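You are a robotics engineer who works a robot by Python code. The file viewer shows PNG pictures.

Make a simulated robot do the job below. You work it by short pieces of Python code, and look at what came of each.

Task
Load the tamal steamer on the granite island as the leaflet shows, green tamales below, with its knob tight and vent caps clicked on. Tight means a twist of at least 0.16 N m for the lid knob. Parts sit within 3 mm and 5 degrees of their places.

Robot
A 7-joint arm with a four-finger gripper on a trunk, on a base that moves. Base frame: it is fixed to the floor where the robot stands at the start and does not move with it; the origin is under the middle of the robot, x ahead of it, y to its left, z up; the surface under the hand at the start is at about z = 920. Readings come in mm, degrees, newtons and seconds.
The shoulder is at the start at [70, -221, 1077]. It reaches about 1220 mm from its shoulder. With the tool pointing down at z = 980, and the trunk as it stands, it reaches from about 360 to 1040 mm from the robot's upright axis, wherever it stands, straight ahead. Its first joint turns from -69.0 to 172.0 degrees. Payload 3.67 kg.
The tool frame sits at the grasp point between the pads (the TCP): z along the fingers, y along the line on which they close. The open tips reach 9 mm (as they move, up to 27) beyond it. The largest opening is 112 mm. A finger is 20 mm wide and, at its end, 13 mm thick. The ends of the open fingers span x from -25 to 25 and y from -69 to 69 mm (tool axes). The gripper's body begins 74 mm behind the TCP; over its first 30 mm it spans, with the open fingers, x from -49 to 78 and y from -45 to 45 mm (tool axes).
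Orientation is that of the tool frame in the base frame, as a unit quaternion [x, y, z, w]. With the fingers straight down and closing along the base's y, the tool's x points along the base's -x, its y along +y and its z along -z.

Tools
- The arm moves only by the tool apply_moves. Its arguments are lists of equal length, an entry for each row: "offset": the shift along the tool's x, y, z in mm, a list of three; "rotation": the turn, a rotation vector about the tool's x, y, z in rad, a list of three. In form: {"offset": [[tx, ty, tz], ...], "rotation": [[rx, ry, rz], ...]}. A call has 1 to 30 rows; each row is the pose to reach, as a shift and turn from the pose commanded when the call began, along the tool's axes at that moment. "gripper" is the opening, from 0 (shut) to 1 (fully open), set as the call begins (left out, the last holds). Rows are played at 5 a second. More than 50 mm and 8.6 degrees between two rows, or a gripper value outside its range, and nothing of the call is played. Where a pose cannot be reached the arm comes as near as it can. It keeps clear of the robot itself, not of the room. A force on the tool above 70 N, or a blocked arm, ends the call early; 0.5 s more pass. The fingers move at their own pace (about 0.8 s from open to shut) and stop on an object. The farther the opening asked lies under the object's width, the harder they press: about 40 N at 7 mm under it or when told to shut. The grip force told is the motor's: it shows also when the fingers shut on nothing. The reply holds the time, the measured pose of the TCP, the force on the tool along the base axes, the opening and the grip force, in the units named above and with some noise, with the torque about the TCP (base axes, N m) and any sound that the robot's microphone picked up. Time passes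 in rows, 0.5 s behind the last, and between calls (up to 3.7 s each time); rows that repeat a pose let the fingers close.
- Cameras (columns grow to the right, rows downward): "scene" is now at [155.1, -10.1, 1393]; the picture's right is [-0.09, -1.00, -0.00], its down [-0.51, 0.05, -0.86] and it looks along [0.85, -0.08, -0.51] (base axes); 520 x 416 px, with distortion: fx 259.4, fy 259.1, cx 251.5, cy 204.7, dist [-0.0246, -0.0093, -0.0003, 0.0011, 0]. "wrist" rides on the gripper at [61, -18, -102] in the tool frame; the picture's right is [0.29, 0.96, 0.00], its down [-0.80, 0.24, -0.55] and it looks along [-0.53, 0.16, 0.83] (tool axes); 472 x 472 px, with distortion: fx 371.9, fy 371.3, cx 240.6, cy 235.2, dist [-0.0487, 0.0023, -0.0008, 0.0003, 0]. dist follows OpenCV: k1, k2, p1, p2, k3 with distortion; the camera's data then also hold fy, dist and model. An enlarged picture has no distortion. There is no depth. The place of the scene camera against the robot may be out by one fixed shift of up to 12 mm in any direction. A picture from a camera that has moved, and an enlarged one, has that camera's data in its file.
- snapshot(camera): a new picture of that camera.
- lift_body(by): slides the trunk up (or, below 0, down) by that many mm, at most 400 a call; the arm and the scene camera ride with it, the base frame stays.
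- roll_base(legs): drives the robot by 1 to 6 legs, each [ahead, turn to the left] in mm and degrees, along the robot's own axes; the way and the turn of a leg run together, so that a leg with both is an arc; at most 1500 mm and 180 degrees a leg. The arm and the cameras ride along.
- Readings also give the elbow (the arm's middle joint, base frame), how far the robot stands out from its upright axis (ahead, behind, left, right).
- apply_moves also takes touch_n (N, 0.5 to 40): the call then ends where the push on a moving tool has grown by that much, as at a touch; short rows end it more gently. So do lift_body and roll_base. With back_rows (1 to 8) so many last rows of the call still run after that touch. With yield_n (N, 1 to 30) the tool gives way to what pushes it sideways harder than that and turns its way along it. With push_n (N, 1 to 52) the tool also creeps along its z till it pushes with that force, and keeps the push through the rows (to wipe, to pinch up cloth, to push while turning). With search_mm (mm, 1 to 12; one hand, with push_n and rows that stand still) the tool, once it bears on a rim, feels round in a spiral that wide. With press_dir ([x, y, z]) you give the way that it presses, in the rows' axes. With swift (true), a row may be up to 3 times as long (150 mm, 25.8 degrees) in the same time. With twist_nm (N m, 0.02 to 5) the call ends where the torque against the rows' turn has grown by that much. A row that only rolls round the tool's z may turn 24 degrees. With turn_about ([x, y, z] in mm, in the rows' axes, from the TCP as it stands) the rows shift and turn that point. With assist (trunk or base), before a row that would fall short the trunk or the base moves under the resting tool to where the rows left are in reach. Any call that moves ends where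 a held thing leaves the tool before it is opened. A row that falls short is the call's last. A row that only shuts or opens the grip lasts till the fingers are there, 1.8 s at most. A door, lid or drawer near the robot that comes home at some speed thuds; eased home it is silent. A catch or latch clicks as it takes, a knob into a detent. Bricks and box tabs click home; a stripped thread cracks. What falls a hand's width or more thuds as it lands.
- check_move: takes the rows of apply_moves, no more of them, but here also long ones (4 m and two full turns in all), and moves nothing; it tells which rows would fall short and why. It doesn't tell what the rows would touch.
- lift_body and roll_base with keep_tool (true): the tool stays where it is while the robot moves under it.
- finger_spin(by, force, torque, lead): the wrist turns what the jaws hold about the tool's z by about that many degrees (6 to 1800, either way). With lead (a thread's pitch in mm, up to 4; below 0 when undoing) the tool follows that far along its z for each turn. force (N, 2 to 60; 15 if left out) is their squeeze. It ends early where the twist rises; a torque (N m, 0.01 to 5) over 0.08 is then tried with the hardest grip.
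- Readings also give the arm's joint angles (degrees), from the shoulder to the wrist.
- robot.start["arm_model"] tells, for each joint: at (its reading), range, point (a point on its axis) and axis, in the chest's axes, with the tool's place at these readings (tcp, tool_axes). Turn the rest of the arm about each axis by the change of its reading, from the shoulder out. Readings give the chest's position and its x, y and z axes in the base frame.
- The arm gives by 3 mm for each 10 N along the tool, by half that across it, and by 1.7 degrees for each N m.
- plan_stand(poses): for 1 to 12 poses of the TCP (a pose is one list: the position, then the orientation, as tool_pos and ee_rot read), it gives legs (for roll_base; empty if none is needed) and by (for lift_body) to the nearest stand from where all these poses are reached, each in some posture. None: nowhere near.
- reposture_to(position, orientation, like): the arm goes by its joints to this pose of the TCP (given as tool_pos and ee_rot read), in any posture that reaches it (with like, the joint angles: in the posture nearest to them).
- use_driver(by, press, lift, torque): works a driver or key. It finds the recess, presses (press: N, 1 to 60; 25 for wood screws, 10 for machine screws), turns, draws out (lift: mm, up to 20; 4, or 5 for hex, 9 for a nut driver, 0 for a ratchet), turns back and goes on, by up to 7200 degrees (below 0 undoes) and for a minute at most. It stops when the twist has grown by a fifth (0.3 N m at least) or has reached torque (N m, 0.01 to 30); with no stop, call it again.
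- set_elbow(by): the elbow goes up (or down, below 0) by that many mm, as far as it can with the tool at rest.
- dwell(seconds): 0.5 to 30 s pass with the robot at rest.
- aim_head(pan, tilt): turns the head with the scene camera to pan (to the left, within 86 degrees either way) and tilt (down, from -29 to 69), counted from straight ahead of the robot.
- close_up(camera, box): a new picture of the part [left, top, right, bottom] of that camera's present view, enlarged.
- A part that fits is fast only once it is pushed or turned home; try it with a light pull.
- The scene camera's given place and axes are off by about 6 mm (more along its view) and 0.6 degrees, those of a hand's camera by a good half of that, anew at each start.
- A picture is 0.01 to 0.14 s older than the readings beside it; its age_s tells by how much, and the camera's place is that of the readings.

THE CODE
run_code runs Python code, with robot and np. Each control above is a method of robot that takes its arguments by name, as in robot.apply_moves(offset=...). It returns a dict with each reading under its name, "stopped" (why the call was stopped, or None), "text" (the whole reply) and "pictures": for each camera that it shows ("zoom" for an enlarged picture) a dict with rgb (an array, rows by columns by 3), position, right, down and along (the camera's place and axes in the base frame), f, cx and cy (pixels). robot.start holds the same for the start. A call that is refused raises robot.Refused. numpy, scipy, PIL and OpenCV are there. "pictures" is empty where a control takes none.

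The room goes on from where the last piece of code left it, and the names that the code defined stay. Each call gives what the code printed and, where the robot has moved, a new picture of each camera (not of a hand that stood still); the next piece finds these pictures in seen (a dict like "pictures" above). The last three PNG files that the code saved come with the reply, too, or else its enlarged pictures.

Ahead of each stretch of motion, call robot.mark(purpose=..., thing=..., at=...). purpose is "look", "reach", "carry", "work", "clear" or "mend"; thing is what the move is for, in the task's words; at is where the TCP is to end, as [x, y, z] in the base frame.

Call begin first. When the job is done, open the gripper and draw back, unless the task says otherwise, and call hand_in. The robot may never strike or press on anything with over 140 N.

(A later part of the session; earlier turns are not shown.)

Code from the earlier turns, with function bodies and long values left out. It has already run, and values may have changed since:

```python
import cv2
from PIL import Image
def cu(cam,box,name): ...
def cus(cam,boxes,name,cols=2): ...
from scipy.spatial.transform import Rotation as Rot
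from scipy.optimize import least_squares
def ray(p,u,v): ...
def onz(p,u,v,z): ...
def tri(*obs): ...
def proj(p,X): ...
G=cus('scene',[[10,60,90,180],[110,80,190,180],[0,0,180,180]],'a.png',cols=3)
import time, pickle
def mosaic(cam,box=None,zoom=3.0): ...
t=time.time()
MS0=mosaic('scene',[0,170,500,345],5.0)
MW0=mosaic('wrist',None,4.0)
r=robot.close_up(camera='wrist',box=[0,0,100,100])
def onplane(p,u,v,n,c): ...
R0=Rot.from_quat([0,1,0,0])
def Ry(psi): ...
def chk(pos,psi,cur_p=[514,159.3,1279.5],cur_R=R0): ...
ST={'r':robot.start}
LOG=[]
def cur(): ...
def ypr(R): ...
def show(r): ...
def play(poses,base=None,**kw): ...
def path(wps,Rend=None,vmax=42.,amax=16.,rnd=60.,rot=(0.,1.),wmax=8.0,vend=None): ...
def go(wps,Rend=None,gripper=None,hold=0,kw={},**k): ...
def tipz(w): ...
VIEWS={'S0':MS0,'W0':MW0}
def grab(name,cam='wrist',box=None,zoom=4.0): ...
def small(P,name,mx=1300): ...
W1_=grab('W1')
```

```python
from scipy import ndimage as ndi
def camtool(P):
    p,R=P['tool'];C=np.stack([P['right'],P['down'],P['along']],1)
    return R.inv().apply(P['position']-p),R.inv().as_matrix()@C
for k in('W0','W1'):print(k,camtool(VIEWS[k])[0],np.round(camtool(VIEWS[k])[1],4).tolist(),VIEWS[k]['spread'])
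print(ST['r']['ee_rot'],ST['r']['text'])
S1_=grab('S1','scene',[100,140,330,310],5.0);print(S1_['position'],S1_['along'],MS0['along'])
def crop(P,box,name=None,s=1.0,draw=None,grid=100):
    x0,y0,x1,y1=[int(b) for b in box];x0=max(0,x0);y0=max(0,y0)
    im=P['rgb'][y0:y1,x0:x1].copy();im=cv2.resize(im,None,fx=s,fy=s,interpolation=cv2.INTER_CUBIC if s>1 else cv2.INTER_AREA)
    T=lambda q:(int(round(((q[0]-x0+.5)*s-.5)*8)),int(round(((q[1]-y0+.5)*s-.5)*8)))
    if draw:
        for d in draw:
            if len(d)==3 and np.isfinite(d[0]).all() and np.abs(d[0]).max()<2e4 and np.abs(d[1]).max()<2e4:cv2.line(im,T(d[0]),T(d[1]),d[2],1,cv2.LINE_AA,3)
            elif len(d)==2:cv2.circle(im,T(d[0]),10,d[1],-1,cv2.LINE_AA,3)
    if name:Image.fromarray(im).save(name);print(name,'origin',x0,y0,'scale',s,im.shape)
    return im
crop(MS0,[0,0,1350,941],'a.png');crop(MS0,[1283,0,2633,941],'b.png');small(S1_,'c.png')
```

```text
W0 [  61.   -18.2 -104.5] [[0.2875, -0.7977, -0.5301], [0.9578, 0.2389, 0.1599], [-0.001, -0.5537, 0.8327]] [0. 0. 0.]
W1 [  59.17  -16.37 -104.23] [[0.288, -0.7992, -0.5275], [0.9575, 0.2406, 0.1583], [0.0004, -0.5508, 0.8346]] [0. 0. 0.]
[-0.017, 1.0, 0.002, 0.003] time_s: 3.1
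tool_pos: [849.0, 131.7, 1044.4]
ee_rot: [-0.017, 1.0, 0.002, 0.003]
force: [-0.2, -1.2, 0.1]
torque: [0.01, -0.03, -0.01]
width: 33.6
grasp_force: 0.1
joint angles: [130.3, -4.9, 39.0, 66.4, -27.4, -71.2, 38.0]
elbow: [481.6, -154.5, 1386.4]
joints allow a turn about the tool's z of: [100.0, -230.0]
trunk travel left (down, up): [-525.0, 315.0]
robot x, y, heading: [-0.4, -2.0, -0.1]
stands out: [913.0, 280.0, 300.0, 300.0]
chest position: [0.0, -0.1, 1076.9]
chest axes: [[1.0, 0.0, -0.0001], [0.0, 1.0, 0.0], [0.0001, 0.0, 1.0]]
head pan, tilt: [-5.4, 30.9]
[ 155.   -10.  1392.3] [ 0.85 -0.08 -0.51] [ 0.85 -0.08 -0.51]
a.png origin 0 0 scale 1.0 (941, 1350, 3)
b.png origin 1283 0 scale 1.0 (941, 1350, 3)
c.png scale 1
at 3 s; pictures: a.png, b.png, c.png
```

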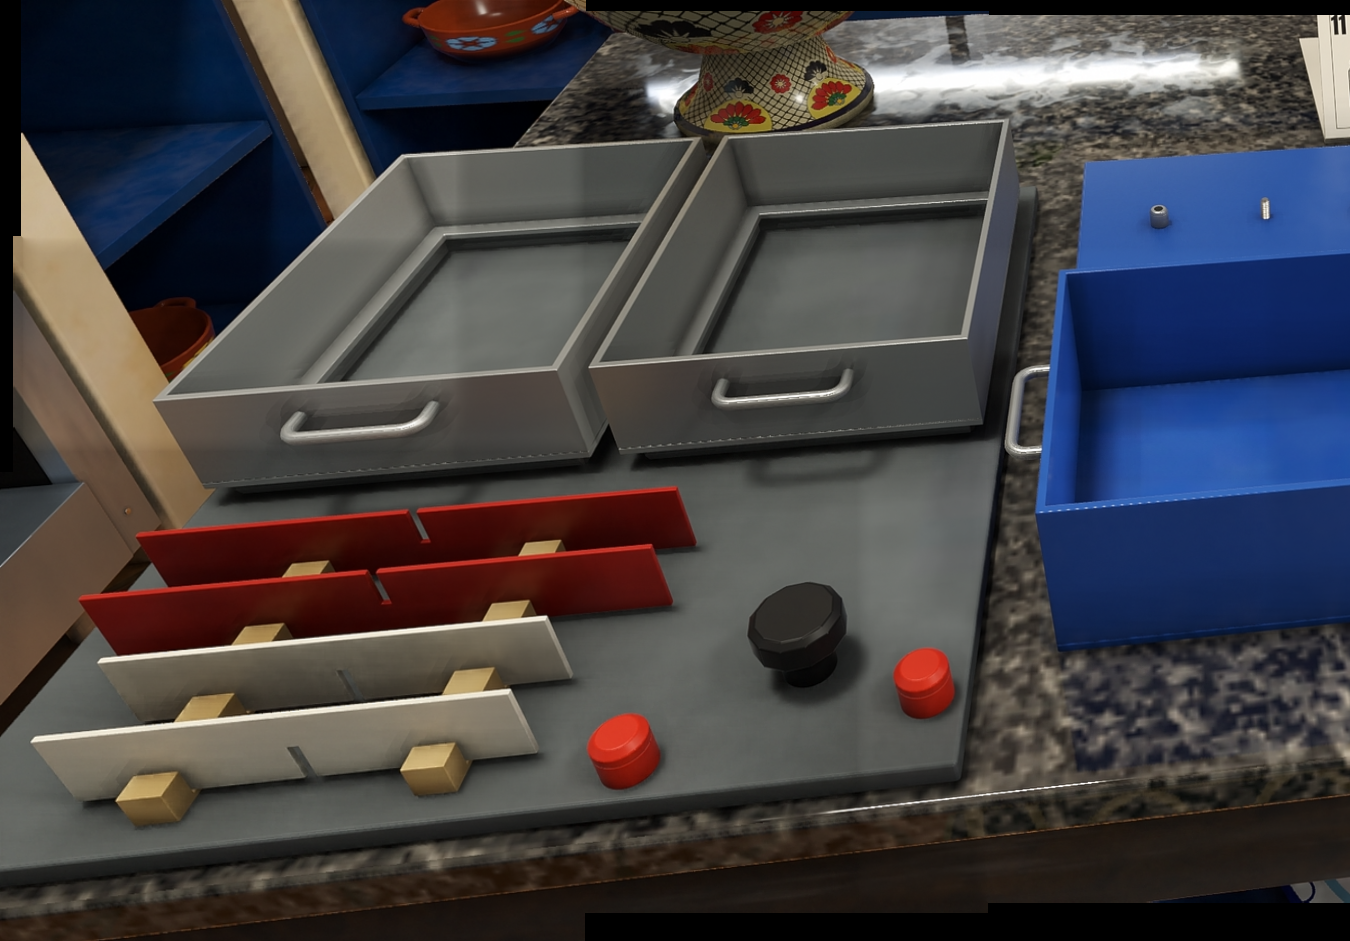

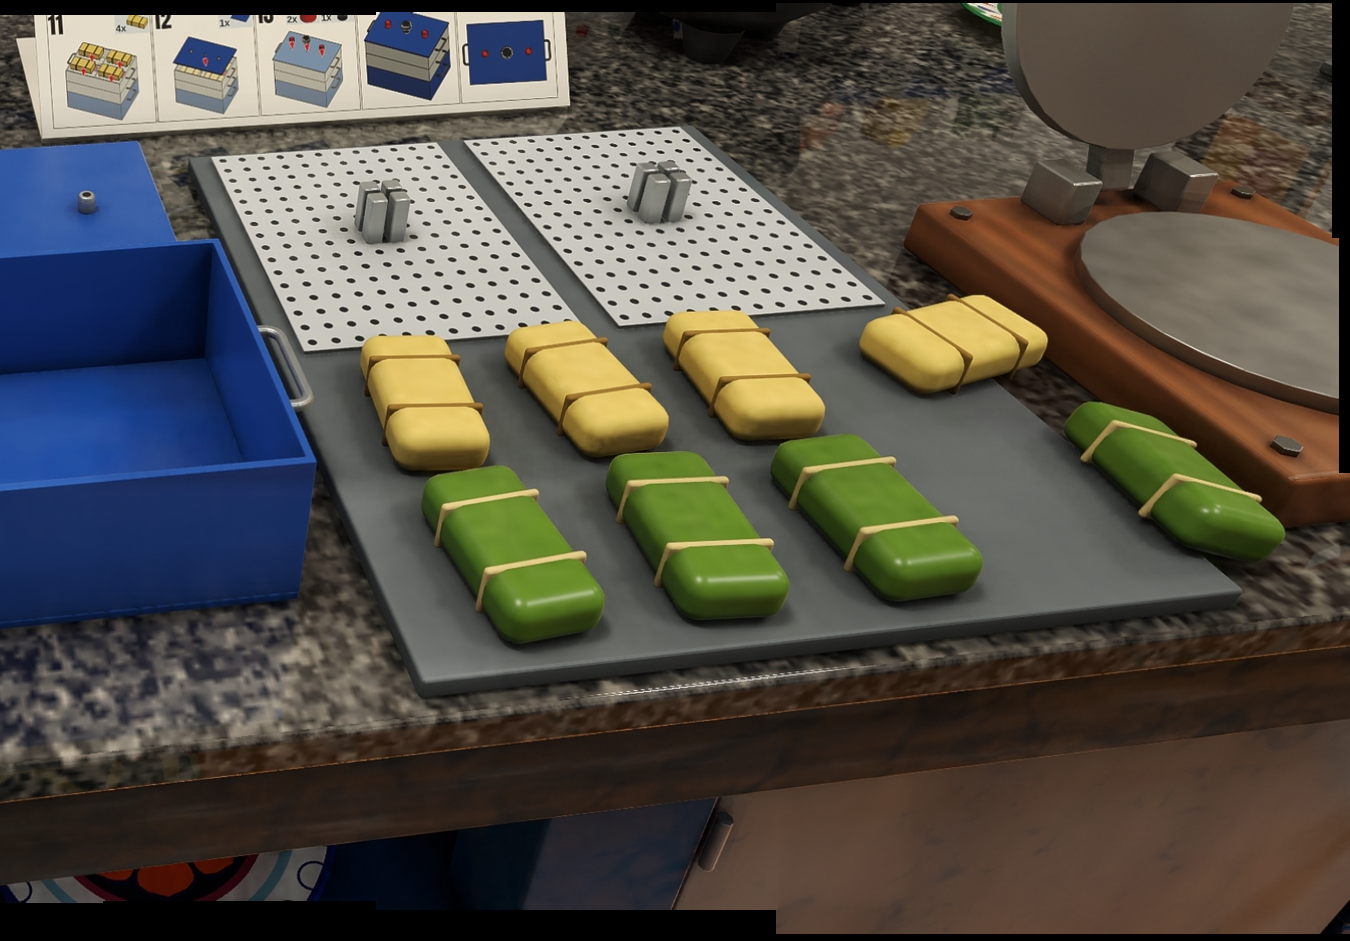

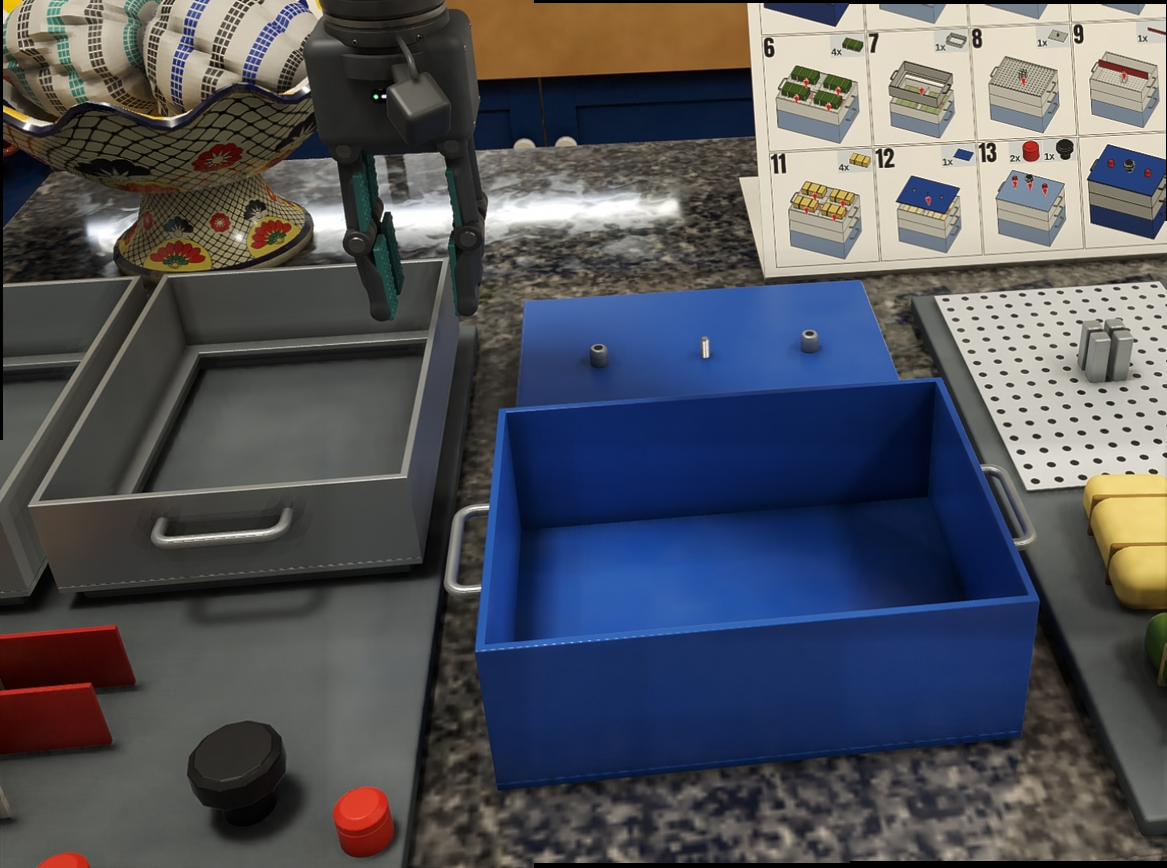

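```python
CT_t,CT_R=camtool(VIEWS['W0']);CT_R=Rot.from_matrix(CT_R)
def camR(P): return Rot.from_matrix(np.stack([P['right'],P['down'],P['along']],1))
def toolfrom(P):
    R=camR(P)*CT_R.inv();return np.array(P['position'])-R.apply(CT_t),R
def cur():
    return toolfrom(robot.close_up(camera='wrist',box=[200,200,272,272])['pictures']['zoom'])
for k in('W1','S1'):VIEWS[k]['tool']=toolfrom(VIEWS['W1'])
print(cur()[0],ypr(cur()[1]))
PAR={};PRI={}
def setp(k,v,s=None):
    PAR[k]=float(v)
    if s is not None:PRI[k]=(float(v),s)
for i in range(3):
    setp(f'wrist{i}',0,2.5);setp(f'wrist{i+3}',0,0.3);setp(f'scene{i}',0,6);setp(f'scene{i+3}',0,0.5)
def camof(vn,Q=None):
    Q=Q or PAR;P=VIEWS[vn];c=P['cam']
    if 'Rm' not in P:P['Rm']=camR(P).as_matrix()
    R=P['Rm'];d=np.array([Q[f'{c}{i}']+Q.get(f'{vn}.d{i}',0) for i in range(6)])
    return P['position']+R@d[:3],R@cv2.Rodrigues(np.radians(d[3:]))[0]
def pj(vn,X,Q=None,cam=None):
    t,R=cam or camof(vn,Q);P=VIEWS[vn];Y=(np.atleast_2d(X)-t)@R
    return np.stack([P['cx']+P['f']*Y[:,0]/Y[:,2],P['cy']+P['f']*Y[:,1]/Y[:,2]],1)
def vray(vn,u,v):
    t,R=camof(vn);P=VIEWS[vn];d=R@np.array([(u-P['cx'])/P['f'],(v-P['cy'])/P['f'],1]);return t,d/np.linalg.norm(d)
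def vz(vn,u,v,z):
    o,d=vray(vn,u,v);return o+d*(z-o[2])/d[2]
def vtri(*obs):
    A=np.zeros((3,3));b=np.zeros(3);rs=[]
    for vn,u,v in obs:
        o,d=vray(vn,u,v);M=np.eye(3)-np.outer(d,d);A+=M;b+=M@o;rs.append((o,M))
    X=np.linalg.solve(A,b);return X,[round(float(np.linalg.norm(M@(X-o))),2) for o,M in rs]
HELD={}  # object name -> True if its pose is given in the (upright) tool frame
def setobj(o,x,y,z,yaw,held=False,rx=0,ry=0):
    for k,v in zip(('x','y','z','yaw','rx','ry'),(x,y,z,yaw,rx,ry)):PAR[f'{o}.{k}']=float(v)
    HELD[o]=held
def opose(o,vn=None,Q=None,tool=None):
    Q=Q or PAR;t=np.array([Q[o+'.x'],Q[o+'.y'],Q[o+'.z']])
    a=np.radians(Q[o+'.yaw']);R=cv2.Rodrigues(np.radians([Q[o+'.rx'],Q[o+'.ry'],0.]))[0]@np.array([[np.cos(a),-np.sin(a),0],[np.sin(a),np.cos(a),0],[0,0,1]])
    if HELD[o]:
        p,Rt=tool or VIEWS[vn]['tool'];M=(Rt*R0.inv()).as_matrix();return p+M@t,M@R
    return t,R
_cc={}
def ev(e,Q):
    if isinstance(e,str):
        if e not in _cc:_cc[e]=compile(e,'','eval')
        return np.array(eval(_cc[e],{'np':np},Q),float)
    return np.array(e,float)
def W_(o,e,vn=None,Q=None):
    Q=Q or PAR;t,R=opose(o,vn,Q);return ev(e,Q)@R.T+t
OBS=[]  # dicts: vn,o,kind,e,uv,sig
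def addpt(vn,o,e,uv,sig=2.0):OBS.append(dict(vn=vn,o=o,kind='p',e=e,uv=np.array(uv,float),sig=sig))
def resid(ob,Q,cache=None):
    cache={} if cache is None else cache;vn=ob['vn'];o=ob['o']
    if vn not in cache:cache[vn]=camof(vn,Q)
    key=(o,vn if HELD[o] else None)
    if key not in cache:cache[key]=opose(o,vn,Q)
    t,R=cache[key];q=pj(vn,ev(ob['e'],Q)@R.T+t,cam=cache[vn])
    if ob['kind']=='p':return (q[0]-ob['uv'])
    d=q[1]-q[0];n=np.array([-d[1],d[0]])/np.linalg.norm(d);return (ob['uv']-q[0])@n
def solve(free,sel=None,verbose=True,thr=3):
    obs=[o for o in OBS if sel is None or sel(o)];x0=np.array([PAR[k] for k in free])
    def f(x):
        Q=dict(PAR);Q.update(zip(free,x));c={}
        r=[resid(o,Q,c)/o['sig'] for o in obs];r=np.concatenate(r)
        r=np.sign(r)*np.sqrt(2*1.5**2*(np.sqrt(1+(r/1.5)**2)-1))
        return np.r_[r,[(Q[k]-PRI[k][0])/PRI[k][1] for k in free if k in PRI],(x-x0)*1e-3]
    s=least_squares(f,x0,method='lm',x_scale=1.0,diff_step=None)
    PAR.update(zip(free,map(float,s.x)));sd=np.sqrt(np.diag(np.linalg.pinv(s.jac.T@s.jac)))
    if verbose:
        print('  '.join(f'{k}={PAR[k]:.2f}±{e:.2f}' for k,e in zip(free,sd)))
        rs=[(np.abs(resid(o,PAR)).max(),o) for o in obs];print('n',len(obs),'rms',np.sqrt(np.mean([a*a for a,_ in rs])).round(2))
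        for a,o in rs:
            if a>thr:print('   big',o['vn'],o['o'],o['kind'],o['e'],resid(o,PAR))
def K(o,ks='x y z yaw'):return [f'{o}.{k}' for k in ks.split()]
CAM=[f'{c}{i}' for c in('wrist','scene') for i in range(6)]
for k,v in dict(L=262,Wd=190,tw=4,Hp=90,Ht=60,LL=264,LW=192,vy=74,vh=14).items():setp(k,v)
setobj('pot',678,-51,984,92);setobj('tA',847,228,973,2);setobj('tB',847,438,973,2);setobj('lid',935,-39,905,92)
sW0=1973/1931;sW1=1/0.6585612968591692
def C(su,sv,z='0'):return f'[{su}*L/2,{sv}*Wd/2,{z}]'
# pot: u=+y, v=-x
for vn,uv,e in [('S0',(1036,513),C(1,1)),('S0',(1060,270),C(1,-1)),('S0',(1283+220,240),C(-1,-1)),('S0',(1283+316,462),C(-1,1)),('S0',(1058,650),C(1,1,'-Hp')),('S0',(1283+298,598),C(-1,1,'-Hp')),
  ('S1',(475,651),C(1,1)),('S1',(499,409),C(1,-1)),('S1',(943,378),C(-1,-1)),('S1',(1039,601),C(-1,1)),
  ('W0',np.array((609,452))*sW0,C(1,1)),('W0',np.array((544,1011))*sW0,C(1,-1)),('W0',np.array((669,381))*sW0,C(1,1,'-Hp'))]:addpt(vn,'pot',e,uv)
for vn,uv,e in [('S0',(590,366),C(-1,1)),('S0',(967,337),C(-1,-1)),('S0',(1009,119),C(1,-1)),('S0',(722,137),C(1,1)),('S0',(982,424),C(-1,-1,'-Ht')),('S0',(620,454),C(-1,1,'-Ht')),
  ('W0',np.array((705,911))*sW0,C(-1,-1)),('W0',np.array((1251,1031))*sW0,C(-1,1)),('W0',np.array((1048,1481))*sW0,C(1,1)),('W0',np.array((614,1408))*sW0,C(1,-1)),('W0',np.array((731,826))*sW0,C(-1,-1,'-Ht')),('W0',np.array((1229,943))*sW0,C(-1,1,'-Ht')),
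  ('W1',np.array((527,859))*sW1,C(1,-1)),('W1',np.array((1256,1009))*sW1,C(1,1))]:addpt(vn,'tA',e,uv)
for vn,uv,e in [('S0',(154,402),C(-1,1)),('S0',(558,370),C(-1,-1)),('S0',(701,138),C(1,-1)),('S0',(401,155),C(1,1)),('S0',(591,457),C(-1,-1,'-Ht')),('S0',(205,488),C(-1,1,'-Ht')),
  ('W0',np.array((1294,1040))*sW0,C(-1,-1)),('W0',np.array((1082,1487))*sW0,C(1,-1)),('W0',np.array((1479,1553))*sW0,C(1,1)),('W0',np.array((1269,949))*sW0,C(-1,-1,'-Ht'))]:addpt(vn,'tB',e,uv)
for vn,uv,e in [('S0',(1159,209),'[vy,0,vh]'),('S0',(1283+87,195),'[-vy,0,vh]'),('S1',(598,347),'[vy,0,vh]'),('S1',(809,333),'[-vy,0,vh]'),('W0',np.array((419,1198))*sW0,'[vy,0,vh]'),('W1',np.array((172,463))*sW1,'[vy,0,vh]'),
  ('S0',(1084,162),'[LL/2,-LW/2,0]'),('S0',(1283+139,141),'[-LL/2,-LW/2,0]'),('W0',np.array((539,1349))*sW0,'[LL/2,-LW/2,0]'),('W0',np.array((583,1025))*sW0,'[LL/2,LW/2,0]'),('W1',np.array((506,64))*sW1,'[LL/2,LW/2,0]')]:addpt(vn,'lid',e,uv)
solve(CAM+K('pot')+K('tA')+K('tB')+K('lid')+'L Wd Hp Ht LL LW vy vh'.split())
```

```text
[ 850.45  133.38 1043.92] [ 1.98 -0.18  0.1 ]
wrist0=0.44±2.32  wrist1=-1.81±2.32  wrist2=-1.11±2.31  wrist3=0.05±0.07  wrist4=-0.01±0.07  wrist5=-0.06±0.14  scene0=-1.88±2.87  scene1=-6.41±2.81  scene2=9.94±2.62  scene3=0.30±0.13  scene4=-0.27±0.14  scene5=0.03±0.13  pot.x=664.27±2.52  pot.y=-39.12±2.44  pot.z=1005.95±2.61  pot.yaw=91.83±0.20  tA.x=818.86±2.36  tA.y=220.14±2.37  tA.z=1000.13±2.46  tA.yaw=2.04±0.16  tB.x=812.71±2.58  tB.y=414.80±2.56  tB.z=999.30±2.85  tB.yaw=2.01±0.17  lid.x=904.79±2.48  lid.y=-30.94±2.47  lid.z=936.29±2.70  lid.yaw=92.03±0.27  L=239.84±0.58  Wd=179.74±0.58  Hp=83.34±1.01  Ht=54.90±0.67  LL=246.05±1.43  LW=185.74±1.27  vy=70.22±0.54  vh=13.03±0.86
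n 48 rms 1.03
   big W0 tA p [-1*L/2,1*Wd/2,-Ht] [-0.42 -3.58]
at 3 s; pictures: 131_zoom.png, 132_zoom.png
```

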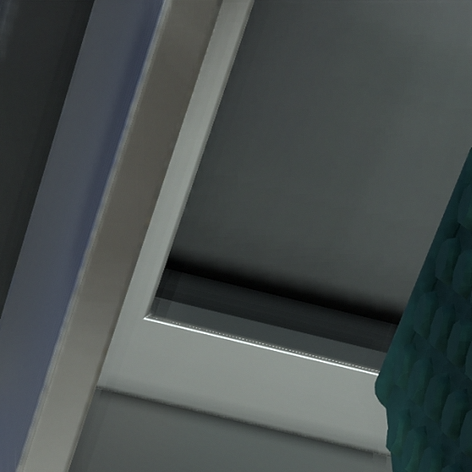

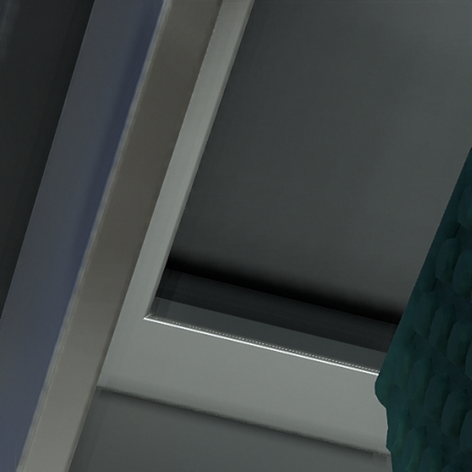

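```python
def cur():
    return toolfrom(robot.snapshot(camera='wrist')['pictures']['wrist'])
print(cur()[0])
setobj('hand',0,0,0,0,held=True)
setp('xo',24.3,0.5);setp('xi',5.7,1);setp('hw1',17.3,1);setp('zt1',-26.3,0.7);setp('zp1',16);setp('ky1',30);setp('kz1',21);setp('kx',25);setp('py',28);setp('pz',77)
for uv,e in [((826,431),'[-xo,hw1,zt1]'),((772,553),'[-xi,hw1,zt1]'),((750,611),'[xi,hw1,zt1]'),((708,712),'[xo,hw1,zt1]'),((575,356),'[-xo,-hw1,zt1]'),
  ((897,603),'[-xo,hw1,zp1]'),((824,742),'[-xi,hw1,zp1]'),((790,815),'[xi,hw1,zp1]'),((735,920),'[xo,hw1,zp1]'),((521,497),'[-xo,-hw1,zp1]'),((463,738),'[xi,-hw1,zp1]'),((436,860),'[xo,-hw1,zp1]'),
  ((392,472),'[-kx,-ky1,kz1]'),((1020,640),'[-kx,ky1,kz1]')]:addpt('W1','hand',e,np.array(uv)*sW1,5)
for uv,e in [((354,243),'[-kx,ky1,kz1]'),((467,238),'[-kx,-ky1,kz1]')]:addpt('S1','hand',e,uv,1.5)
FREE=CAM+K('pot')+K('tA')+K('tB')+K('lid')+'L Wd Hp Ht LL LW vy vh xo xi hw1 zt1 zp1 ky1 kz1 kx'.split()
solve(FREE,thr=6)
def ring(z='0',ins='0',l='L',w='Wd'):
    c=[(1,1),(1,-1),(-1,-1),(-1,1)]
    return [f'[[{a[0]}*({l}/2-{ins}),{a[1]}*({w}/2-{ins}),{z}],[{b[0]}*({l}/2-{ins}),{b[1]}*({w}/2-{ins}),{z}]]' for a,b in zip(c,c[1:]+c[:1])]
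# ring order: 0:+u side, 1:-v side, 2:-u side, 3:+v side
def verts(z0,z1,l='L',w='Wd',ins='0'):return [f'[[{a}*({l}/2-{ins}),{b}*({w}/2-{ins}),{z0}],[{a}*({l}/2-{ins}),{b}*({w}/2-{ins}),{z1}]]' for a,b in [(1,1),(1,-1),(-1,-1),(-1,1)]]
def clipseg(vn,X):
    t,R=camof(vn);z=(X-t)@R[:,2]
    if z.max()<20:return None
    if z.min()<20:
        i=int(z.argmin());X=X.copy();X[i]=X[i]+(X[1-i]-X[i])*(20-z[i])/(z[1-i]-z[i])
    return X
def lines(vn,o,es,col=(255,255,0)):
    out=[]
    for e in es:
        X=clipseg(vn,W_(o,e,vn))
        if X is not None:q=pj(vn,X);out.append((q[0],q[1],col))
    return out
setp('tw',3);setp('led',10);setp('zl',-52)
D=lambda vn:sum([lines(vn,o,ring()+ring('0','tw')+(ring('zl','tw+led') if o!='pot' else [])) for o in('pot','tA','tB')],[])+lines(vn,'lid',ring('0','0','LL','LW'))
crop(VIEWS['W1'],[0,0,1974,1974],'a.png',0.65,D('W1'));crop(VIEWS['S1'],[0,0,1200,900],'b.png',1,D('S1'))
```

```text
[ 850.45  133.38 1043.92]
wrist0=2.01±0.18  wrist1=-4.88±0.49  wrist2=-0.30±1.57  wrist3=0.09±0.06  wrist4=-0.03±0.06  wrist5=-0.08±0.12  scene0=-1.96±1.81  scene1=-3.00±1.97  scene2=8.98±1.85  scene3=0.27±0.13  scene4=-0.28±0.14  scene5=0.02±0.12  pot.x=661.81±1.14  pot.y=-38.67±0.68  pot.z=1003.12±1.76  pot.yaw=91.84±0.18  tA.x=816.35±0.88  tA.y=220.83±0.49  tA.z=997.43±1.55  tA.yaw=2.08±0.14  tB.x=810.33±1.36  tB.y=415.60±1.06  tB.z=996.32±1.95  tB.yaw=2.01±0.16  lid.x=902.42±1.07  lid.y=-30.44±0.70  lid.z=933.30±1.82  lid.yaw=92.02±0.26  L=239.99±0.57  Wd=179.82±0.57  Hp=83.43±1.01  Ht=54.95±0.66  LL=246.24±1.42  LW=186.10±1.23  vy=70.24±0.54  vh=13.16±0.86  xo=24.56±0.29  xi=5.39±0.24  hw1=18.71±0.24  zt1=-26.08±0.68  zp1=18.54±0.91  ky1=30.08±0.36  kz1=23.51±1.38  kx=26.31±0.69
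n 64 rms 3.76
   big W1 hand p [-xi,hw1,zt1] [13.19 -2.33]
   big W1 hand p [xi,hw1,zt1] [9.03 0.33]
   big W1 hand p [xo,hw1,zt1] [12.59 -7.61]
   big W1 hand p [-xo,-hw1,zt1] [-16.62  -2.97]
a.png origin 0 0 scale 0.65 (1283, 1282, 3)
b.png origin 0 0 scale 1 (868, 1167, 3)
at 3 s; pictures: a.png, b.png
```

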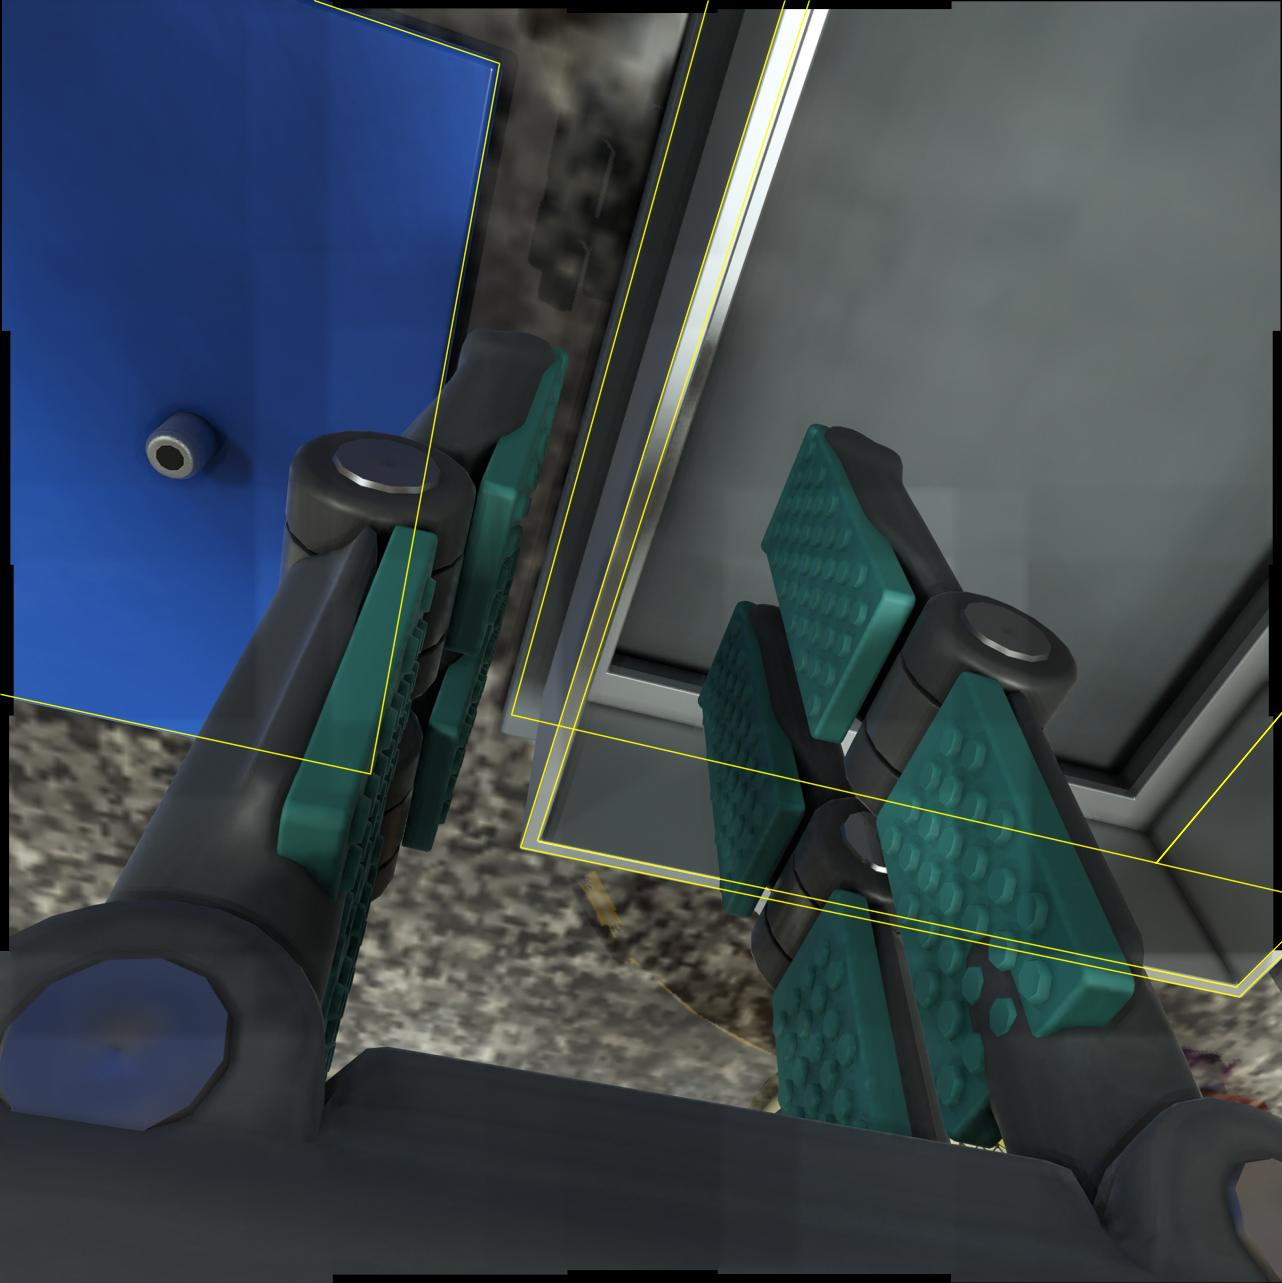

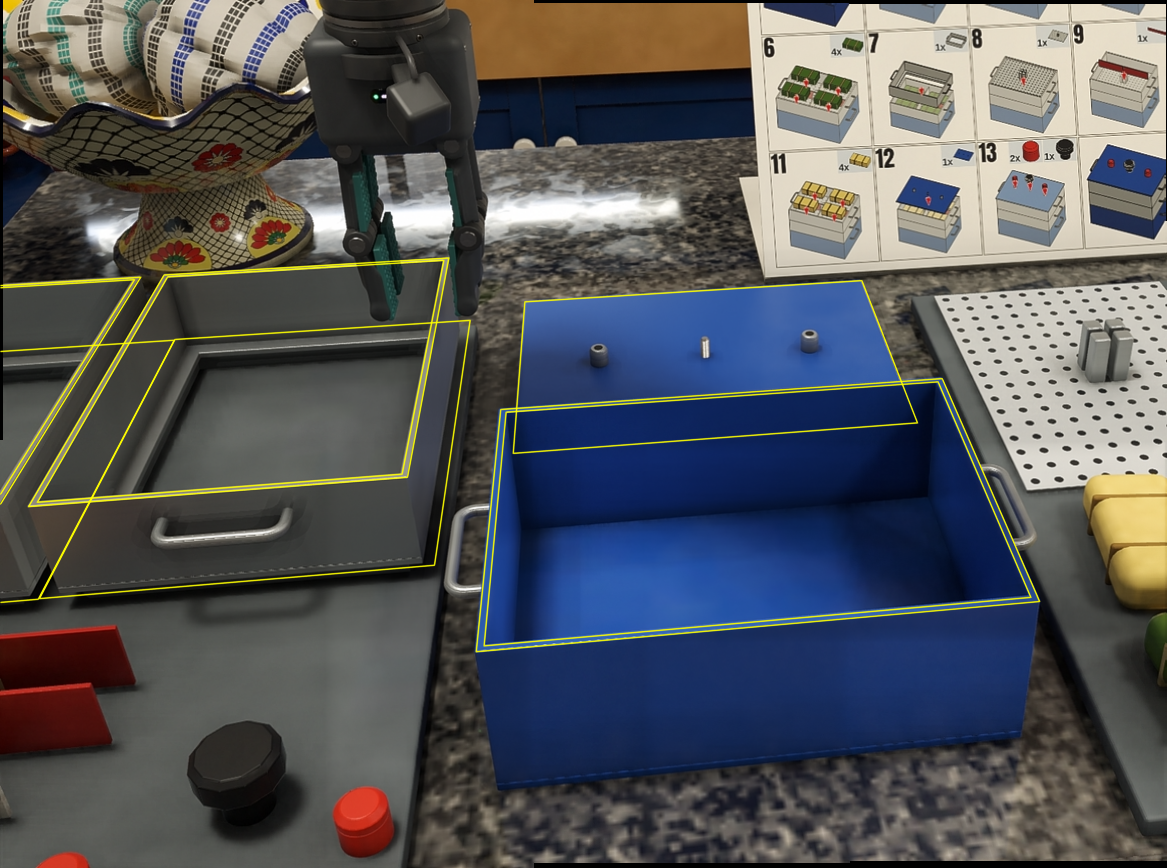

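```python
def ring(z='0',ins='0',l='L',w='Wd'):
    c=[(1,1),(1,-1),(-1,-1),(-1,1)]
    return [f'[[{a[0]}*({l}/2-({ins})),{a[1]}*({w}/2-({ins})),{z}],[{b[0]}*({l}/2-({ins})),{b[1]}*({w}/2-({ins})),{z}]]' for a,b in zip(c,c[1:]+c[:1])]
def grip(g,n=1):
    r=robot.apply_moves(offset=[[0,0,0]]*n,rotation=[[0,0,0]]*n,gripper=g);ST['r']=r;LOG.append({k:v for k,v in r.items() if k!='pictures'});show(r);return r
def where():
    p,R=cur();print('settled',p,ypr(R));return p,R
g=W_('tA','[0,-Wd/2+1.5,0]');print(g)
g[2]=988
robot.mark(purpose='reach',thing='first tier',at=g.tolist())
go([[g[0]+6,g[1],1020],g],Ry(PAR['tA.yaw']),vmax=18,amax=8,hold=1)
where()
grip(0.0)
where()
W2_=grab('W2');small(W2_,'a.png')
```

```text
[819.56 132.48 997.43]
t 4.8 pos [820.4 132.1 989.9] yaw/ty/tx [ 1.95  0.34 -0.23] F [-0.1, 1.1, 0.1] T [0.02, -0.01, 0.01] w 33.6 gf 0.0 stopped None
    joint angles: [130.8, -4.9, 37.5, 74.2, -27.6, -64.6, 40.4] | joints allow a turn about the tool's z of: [80.0, -230.0] | chest position: [0.0, -0.3, 1076.9]
settled [819.87 132.34 989.14] [ 2.03  0.25 -0.28]
t 5.6 pos [820.8 132.1 989.4] yaw/ty/tx [ 1.95  0.34 -0.23] F [0.6, 0.8, 0.1] T [0.05, -0.22, 0.02] w 3.9 gf 37.7 stopped None
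    mean force: [-0.11, 0.13, 0.21] | joint angles: [130.7, -4.9, 37.5, 74.2, -27.5, -64.6, 40.3] | joints allow a turn about the tool's z of: [80.0, -230.0] | chest position: [0.1, -0.2, 1076.9]
settled [820.23 132.35 988.64] [ 2.04  0.27 -0.22]
a.png scale 0.6585612968591692
at 6 s; pictures: scene, wrist, a.png
```

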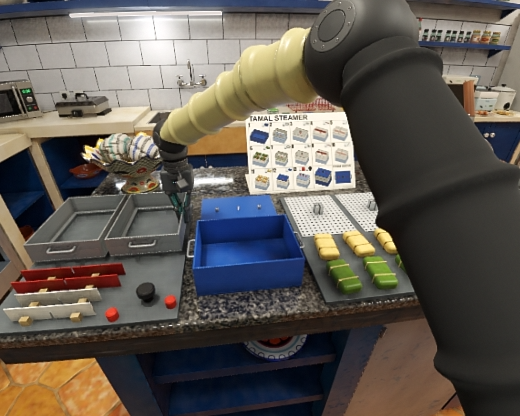

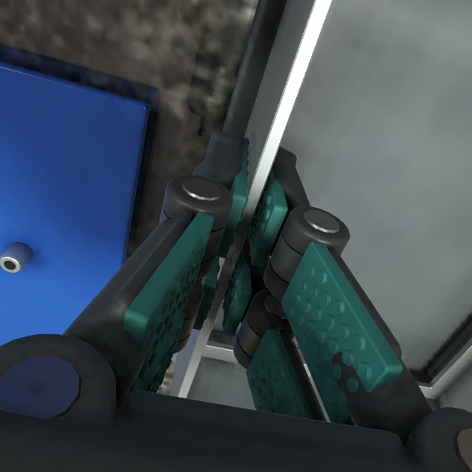

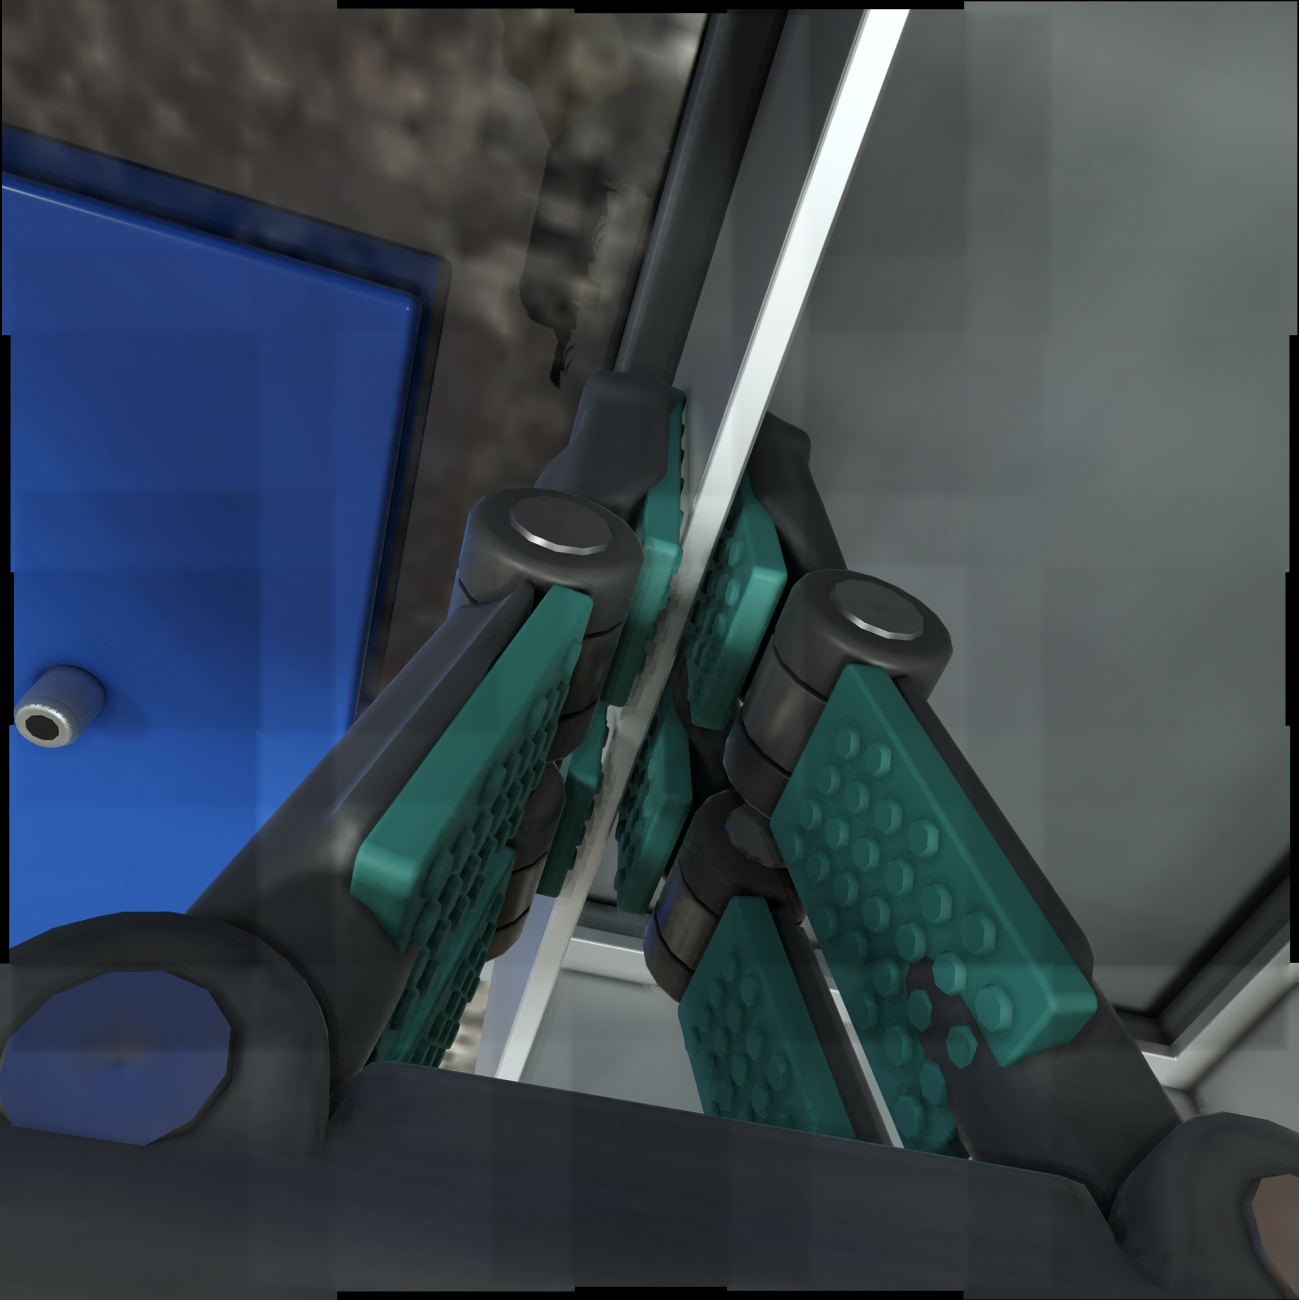

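```python
def check(P):
    p0,Rc=cur()
    off=[Rc.inv().apply(p-p0).tolist() for p,R in P];rot=[(Rc.inv()*R).as_rotvec().tolist() for p,R in P]
    t=robot.check_move(offset=off,rotation=rot)['text'];print(len(P),'rows:',t);return t.startswith('every row')
def hold_from(o,name):
    # pose of o in the upright tool frame, from its pose in the room
    p,Rt=cur();M=(Rt*R0.inv()).as_matrix();t,R=opose(o);tt=M.T@(t-p);RR=M.T@R
    yaw=np.degrees(np.arctan2(RR[1,0],RR[0,0]));rv=Rot.from_matrix(RR@Rot.from_euler('z',-yaw,degrees=True).as_matrix()).as_rotvec(degrees=True)
    setobj(name,*tt,yaw,True,rv[0],rv[1]);print(name,tt,yaw,rv)
def tool_for(name,t,yaw):
    # tool pose that puts the held object level at t with this yaw
    Rw=Rot.from_euler('z',yaw,degrees=True);th=np.array([PAR[name+'.'+k] for k in 'xyz'])
    Rh=Rot.from_rotvec([PAR[name+'.rx'],PAR[name+'.ry'],0],degrees=True)*Rot.from_euler('z',PAR[name+'.yaw'],degrees=True)
    M=Rw*Rh.inv();return np.array(t,float)-M.apply(th),M*R0
hold_from('tA','hA')
pT,RT=tool_for('hA',[PAR['pot.x'],PAR['pot.y'],1100],PAR['pot.yaw']-180);print(pT,ypr(RT))
p0,_=cur()
P=path([[p0[0],p0[1],1108],pT],RT,vmax=32,amax=8,rnd=35,rot=(0.26,1.0),wmax=7)
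if check(P):
    robot.mark(purpose='carry',thing='first tier',at=[pT[0],pT[1],1050])
    play(P);where()
    grab('W3');small(VIEWS['W3'],'a.png');grab('S3','scene',[170,150,330,310],6.0);small(VIEWS['S3'],'b.png')
```

```text
hA [-0.77 88.53  9.12] 0.040823150706803875 [ 0.21 -0.27  0.  ]
[ 573.32  -42.18 1091.21] [-88.2    0.22   0.27]
26 rows: every row is in reach
t 11.4 pos [ 570.1  -42.1 1091.7] yaw/ty/tx [-87.97   0.42   0.56] F [-0.2, 0.1, -3.1] T [0.01, 0.27, -0.02] w 3.9 gf 38.1 stopped None
    joint angles: [169.5, -2.7, 19.7, 117.2, -0.4, -52.2, 108.1] | joints allow a turn about the tool's z of: [60.0, -340.0] | chest position: [0.0, -0.2, 1077.3]
settled [ 572.03  -40.8  1089.85] [-88.03   0.47   0.57]
a.png scale 0.6585612968591692
b.png scale 1
at 11 s; pictures: scene, wrist, a.png, b.png
```

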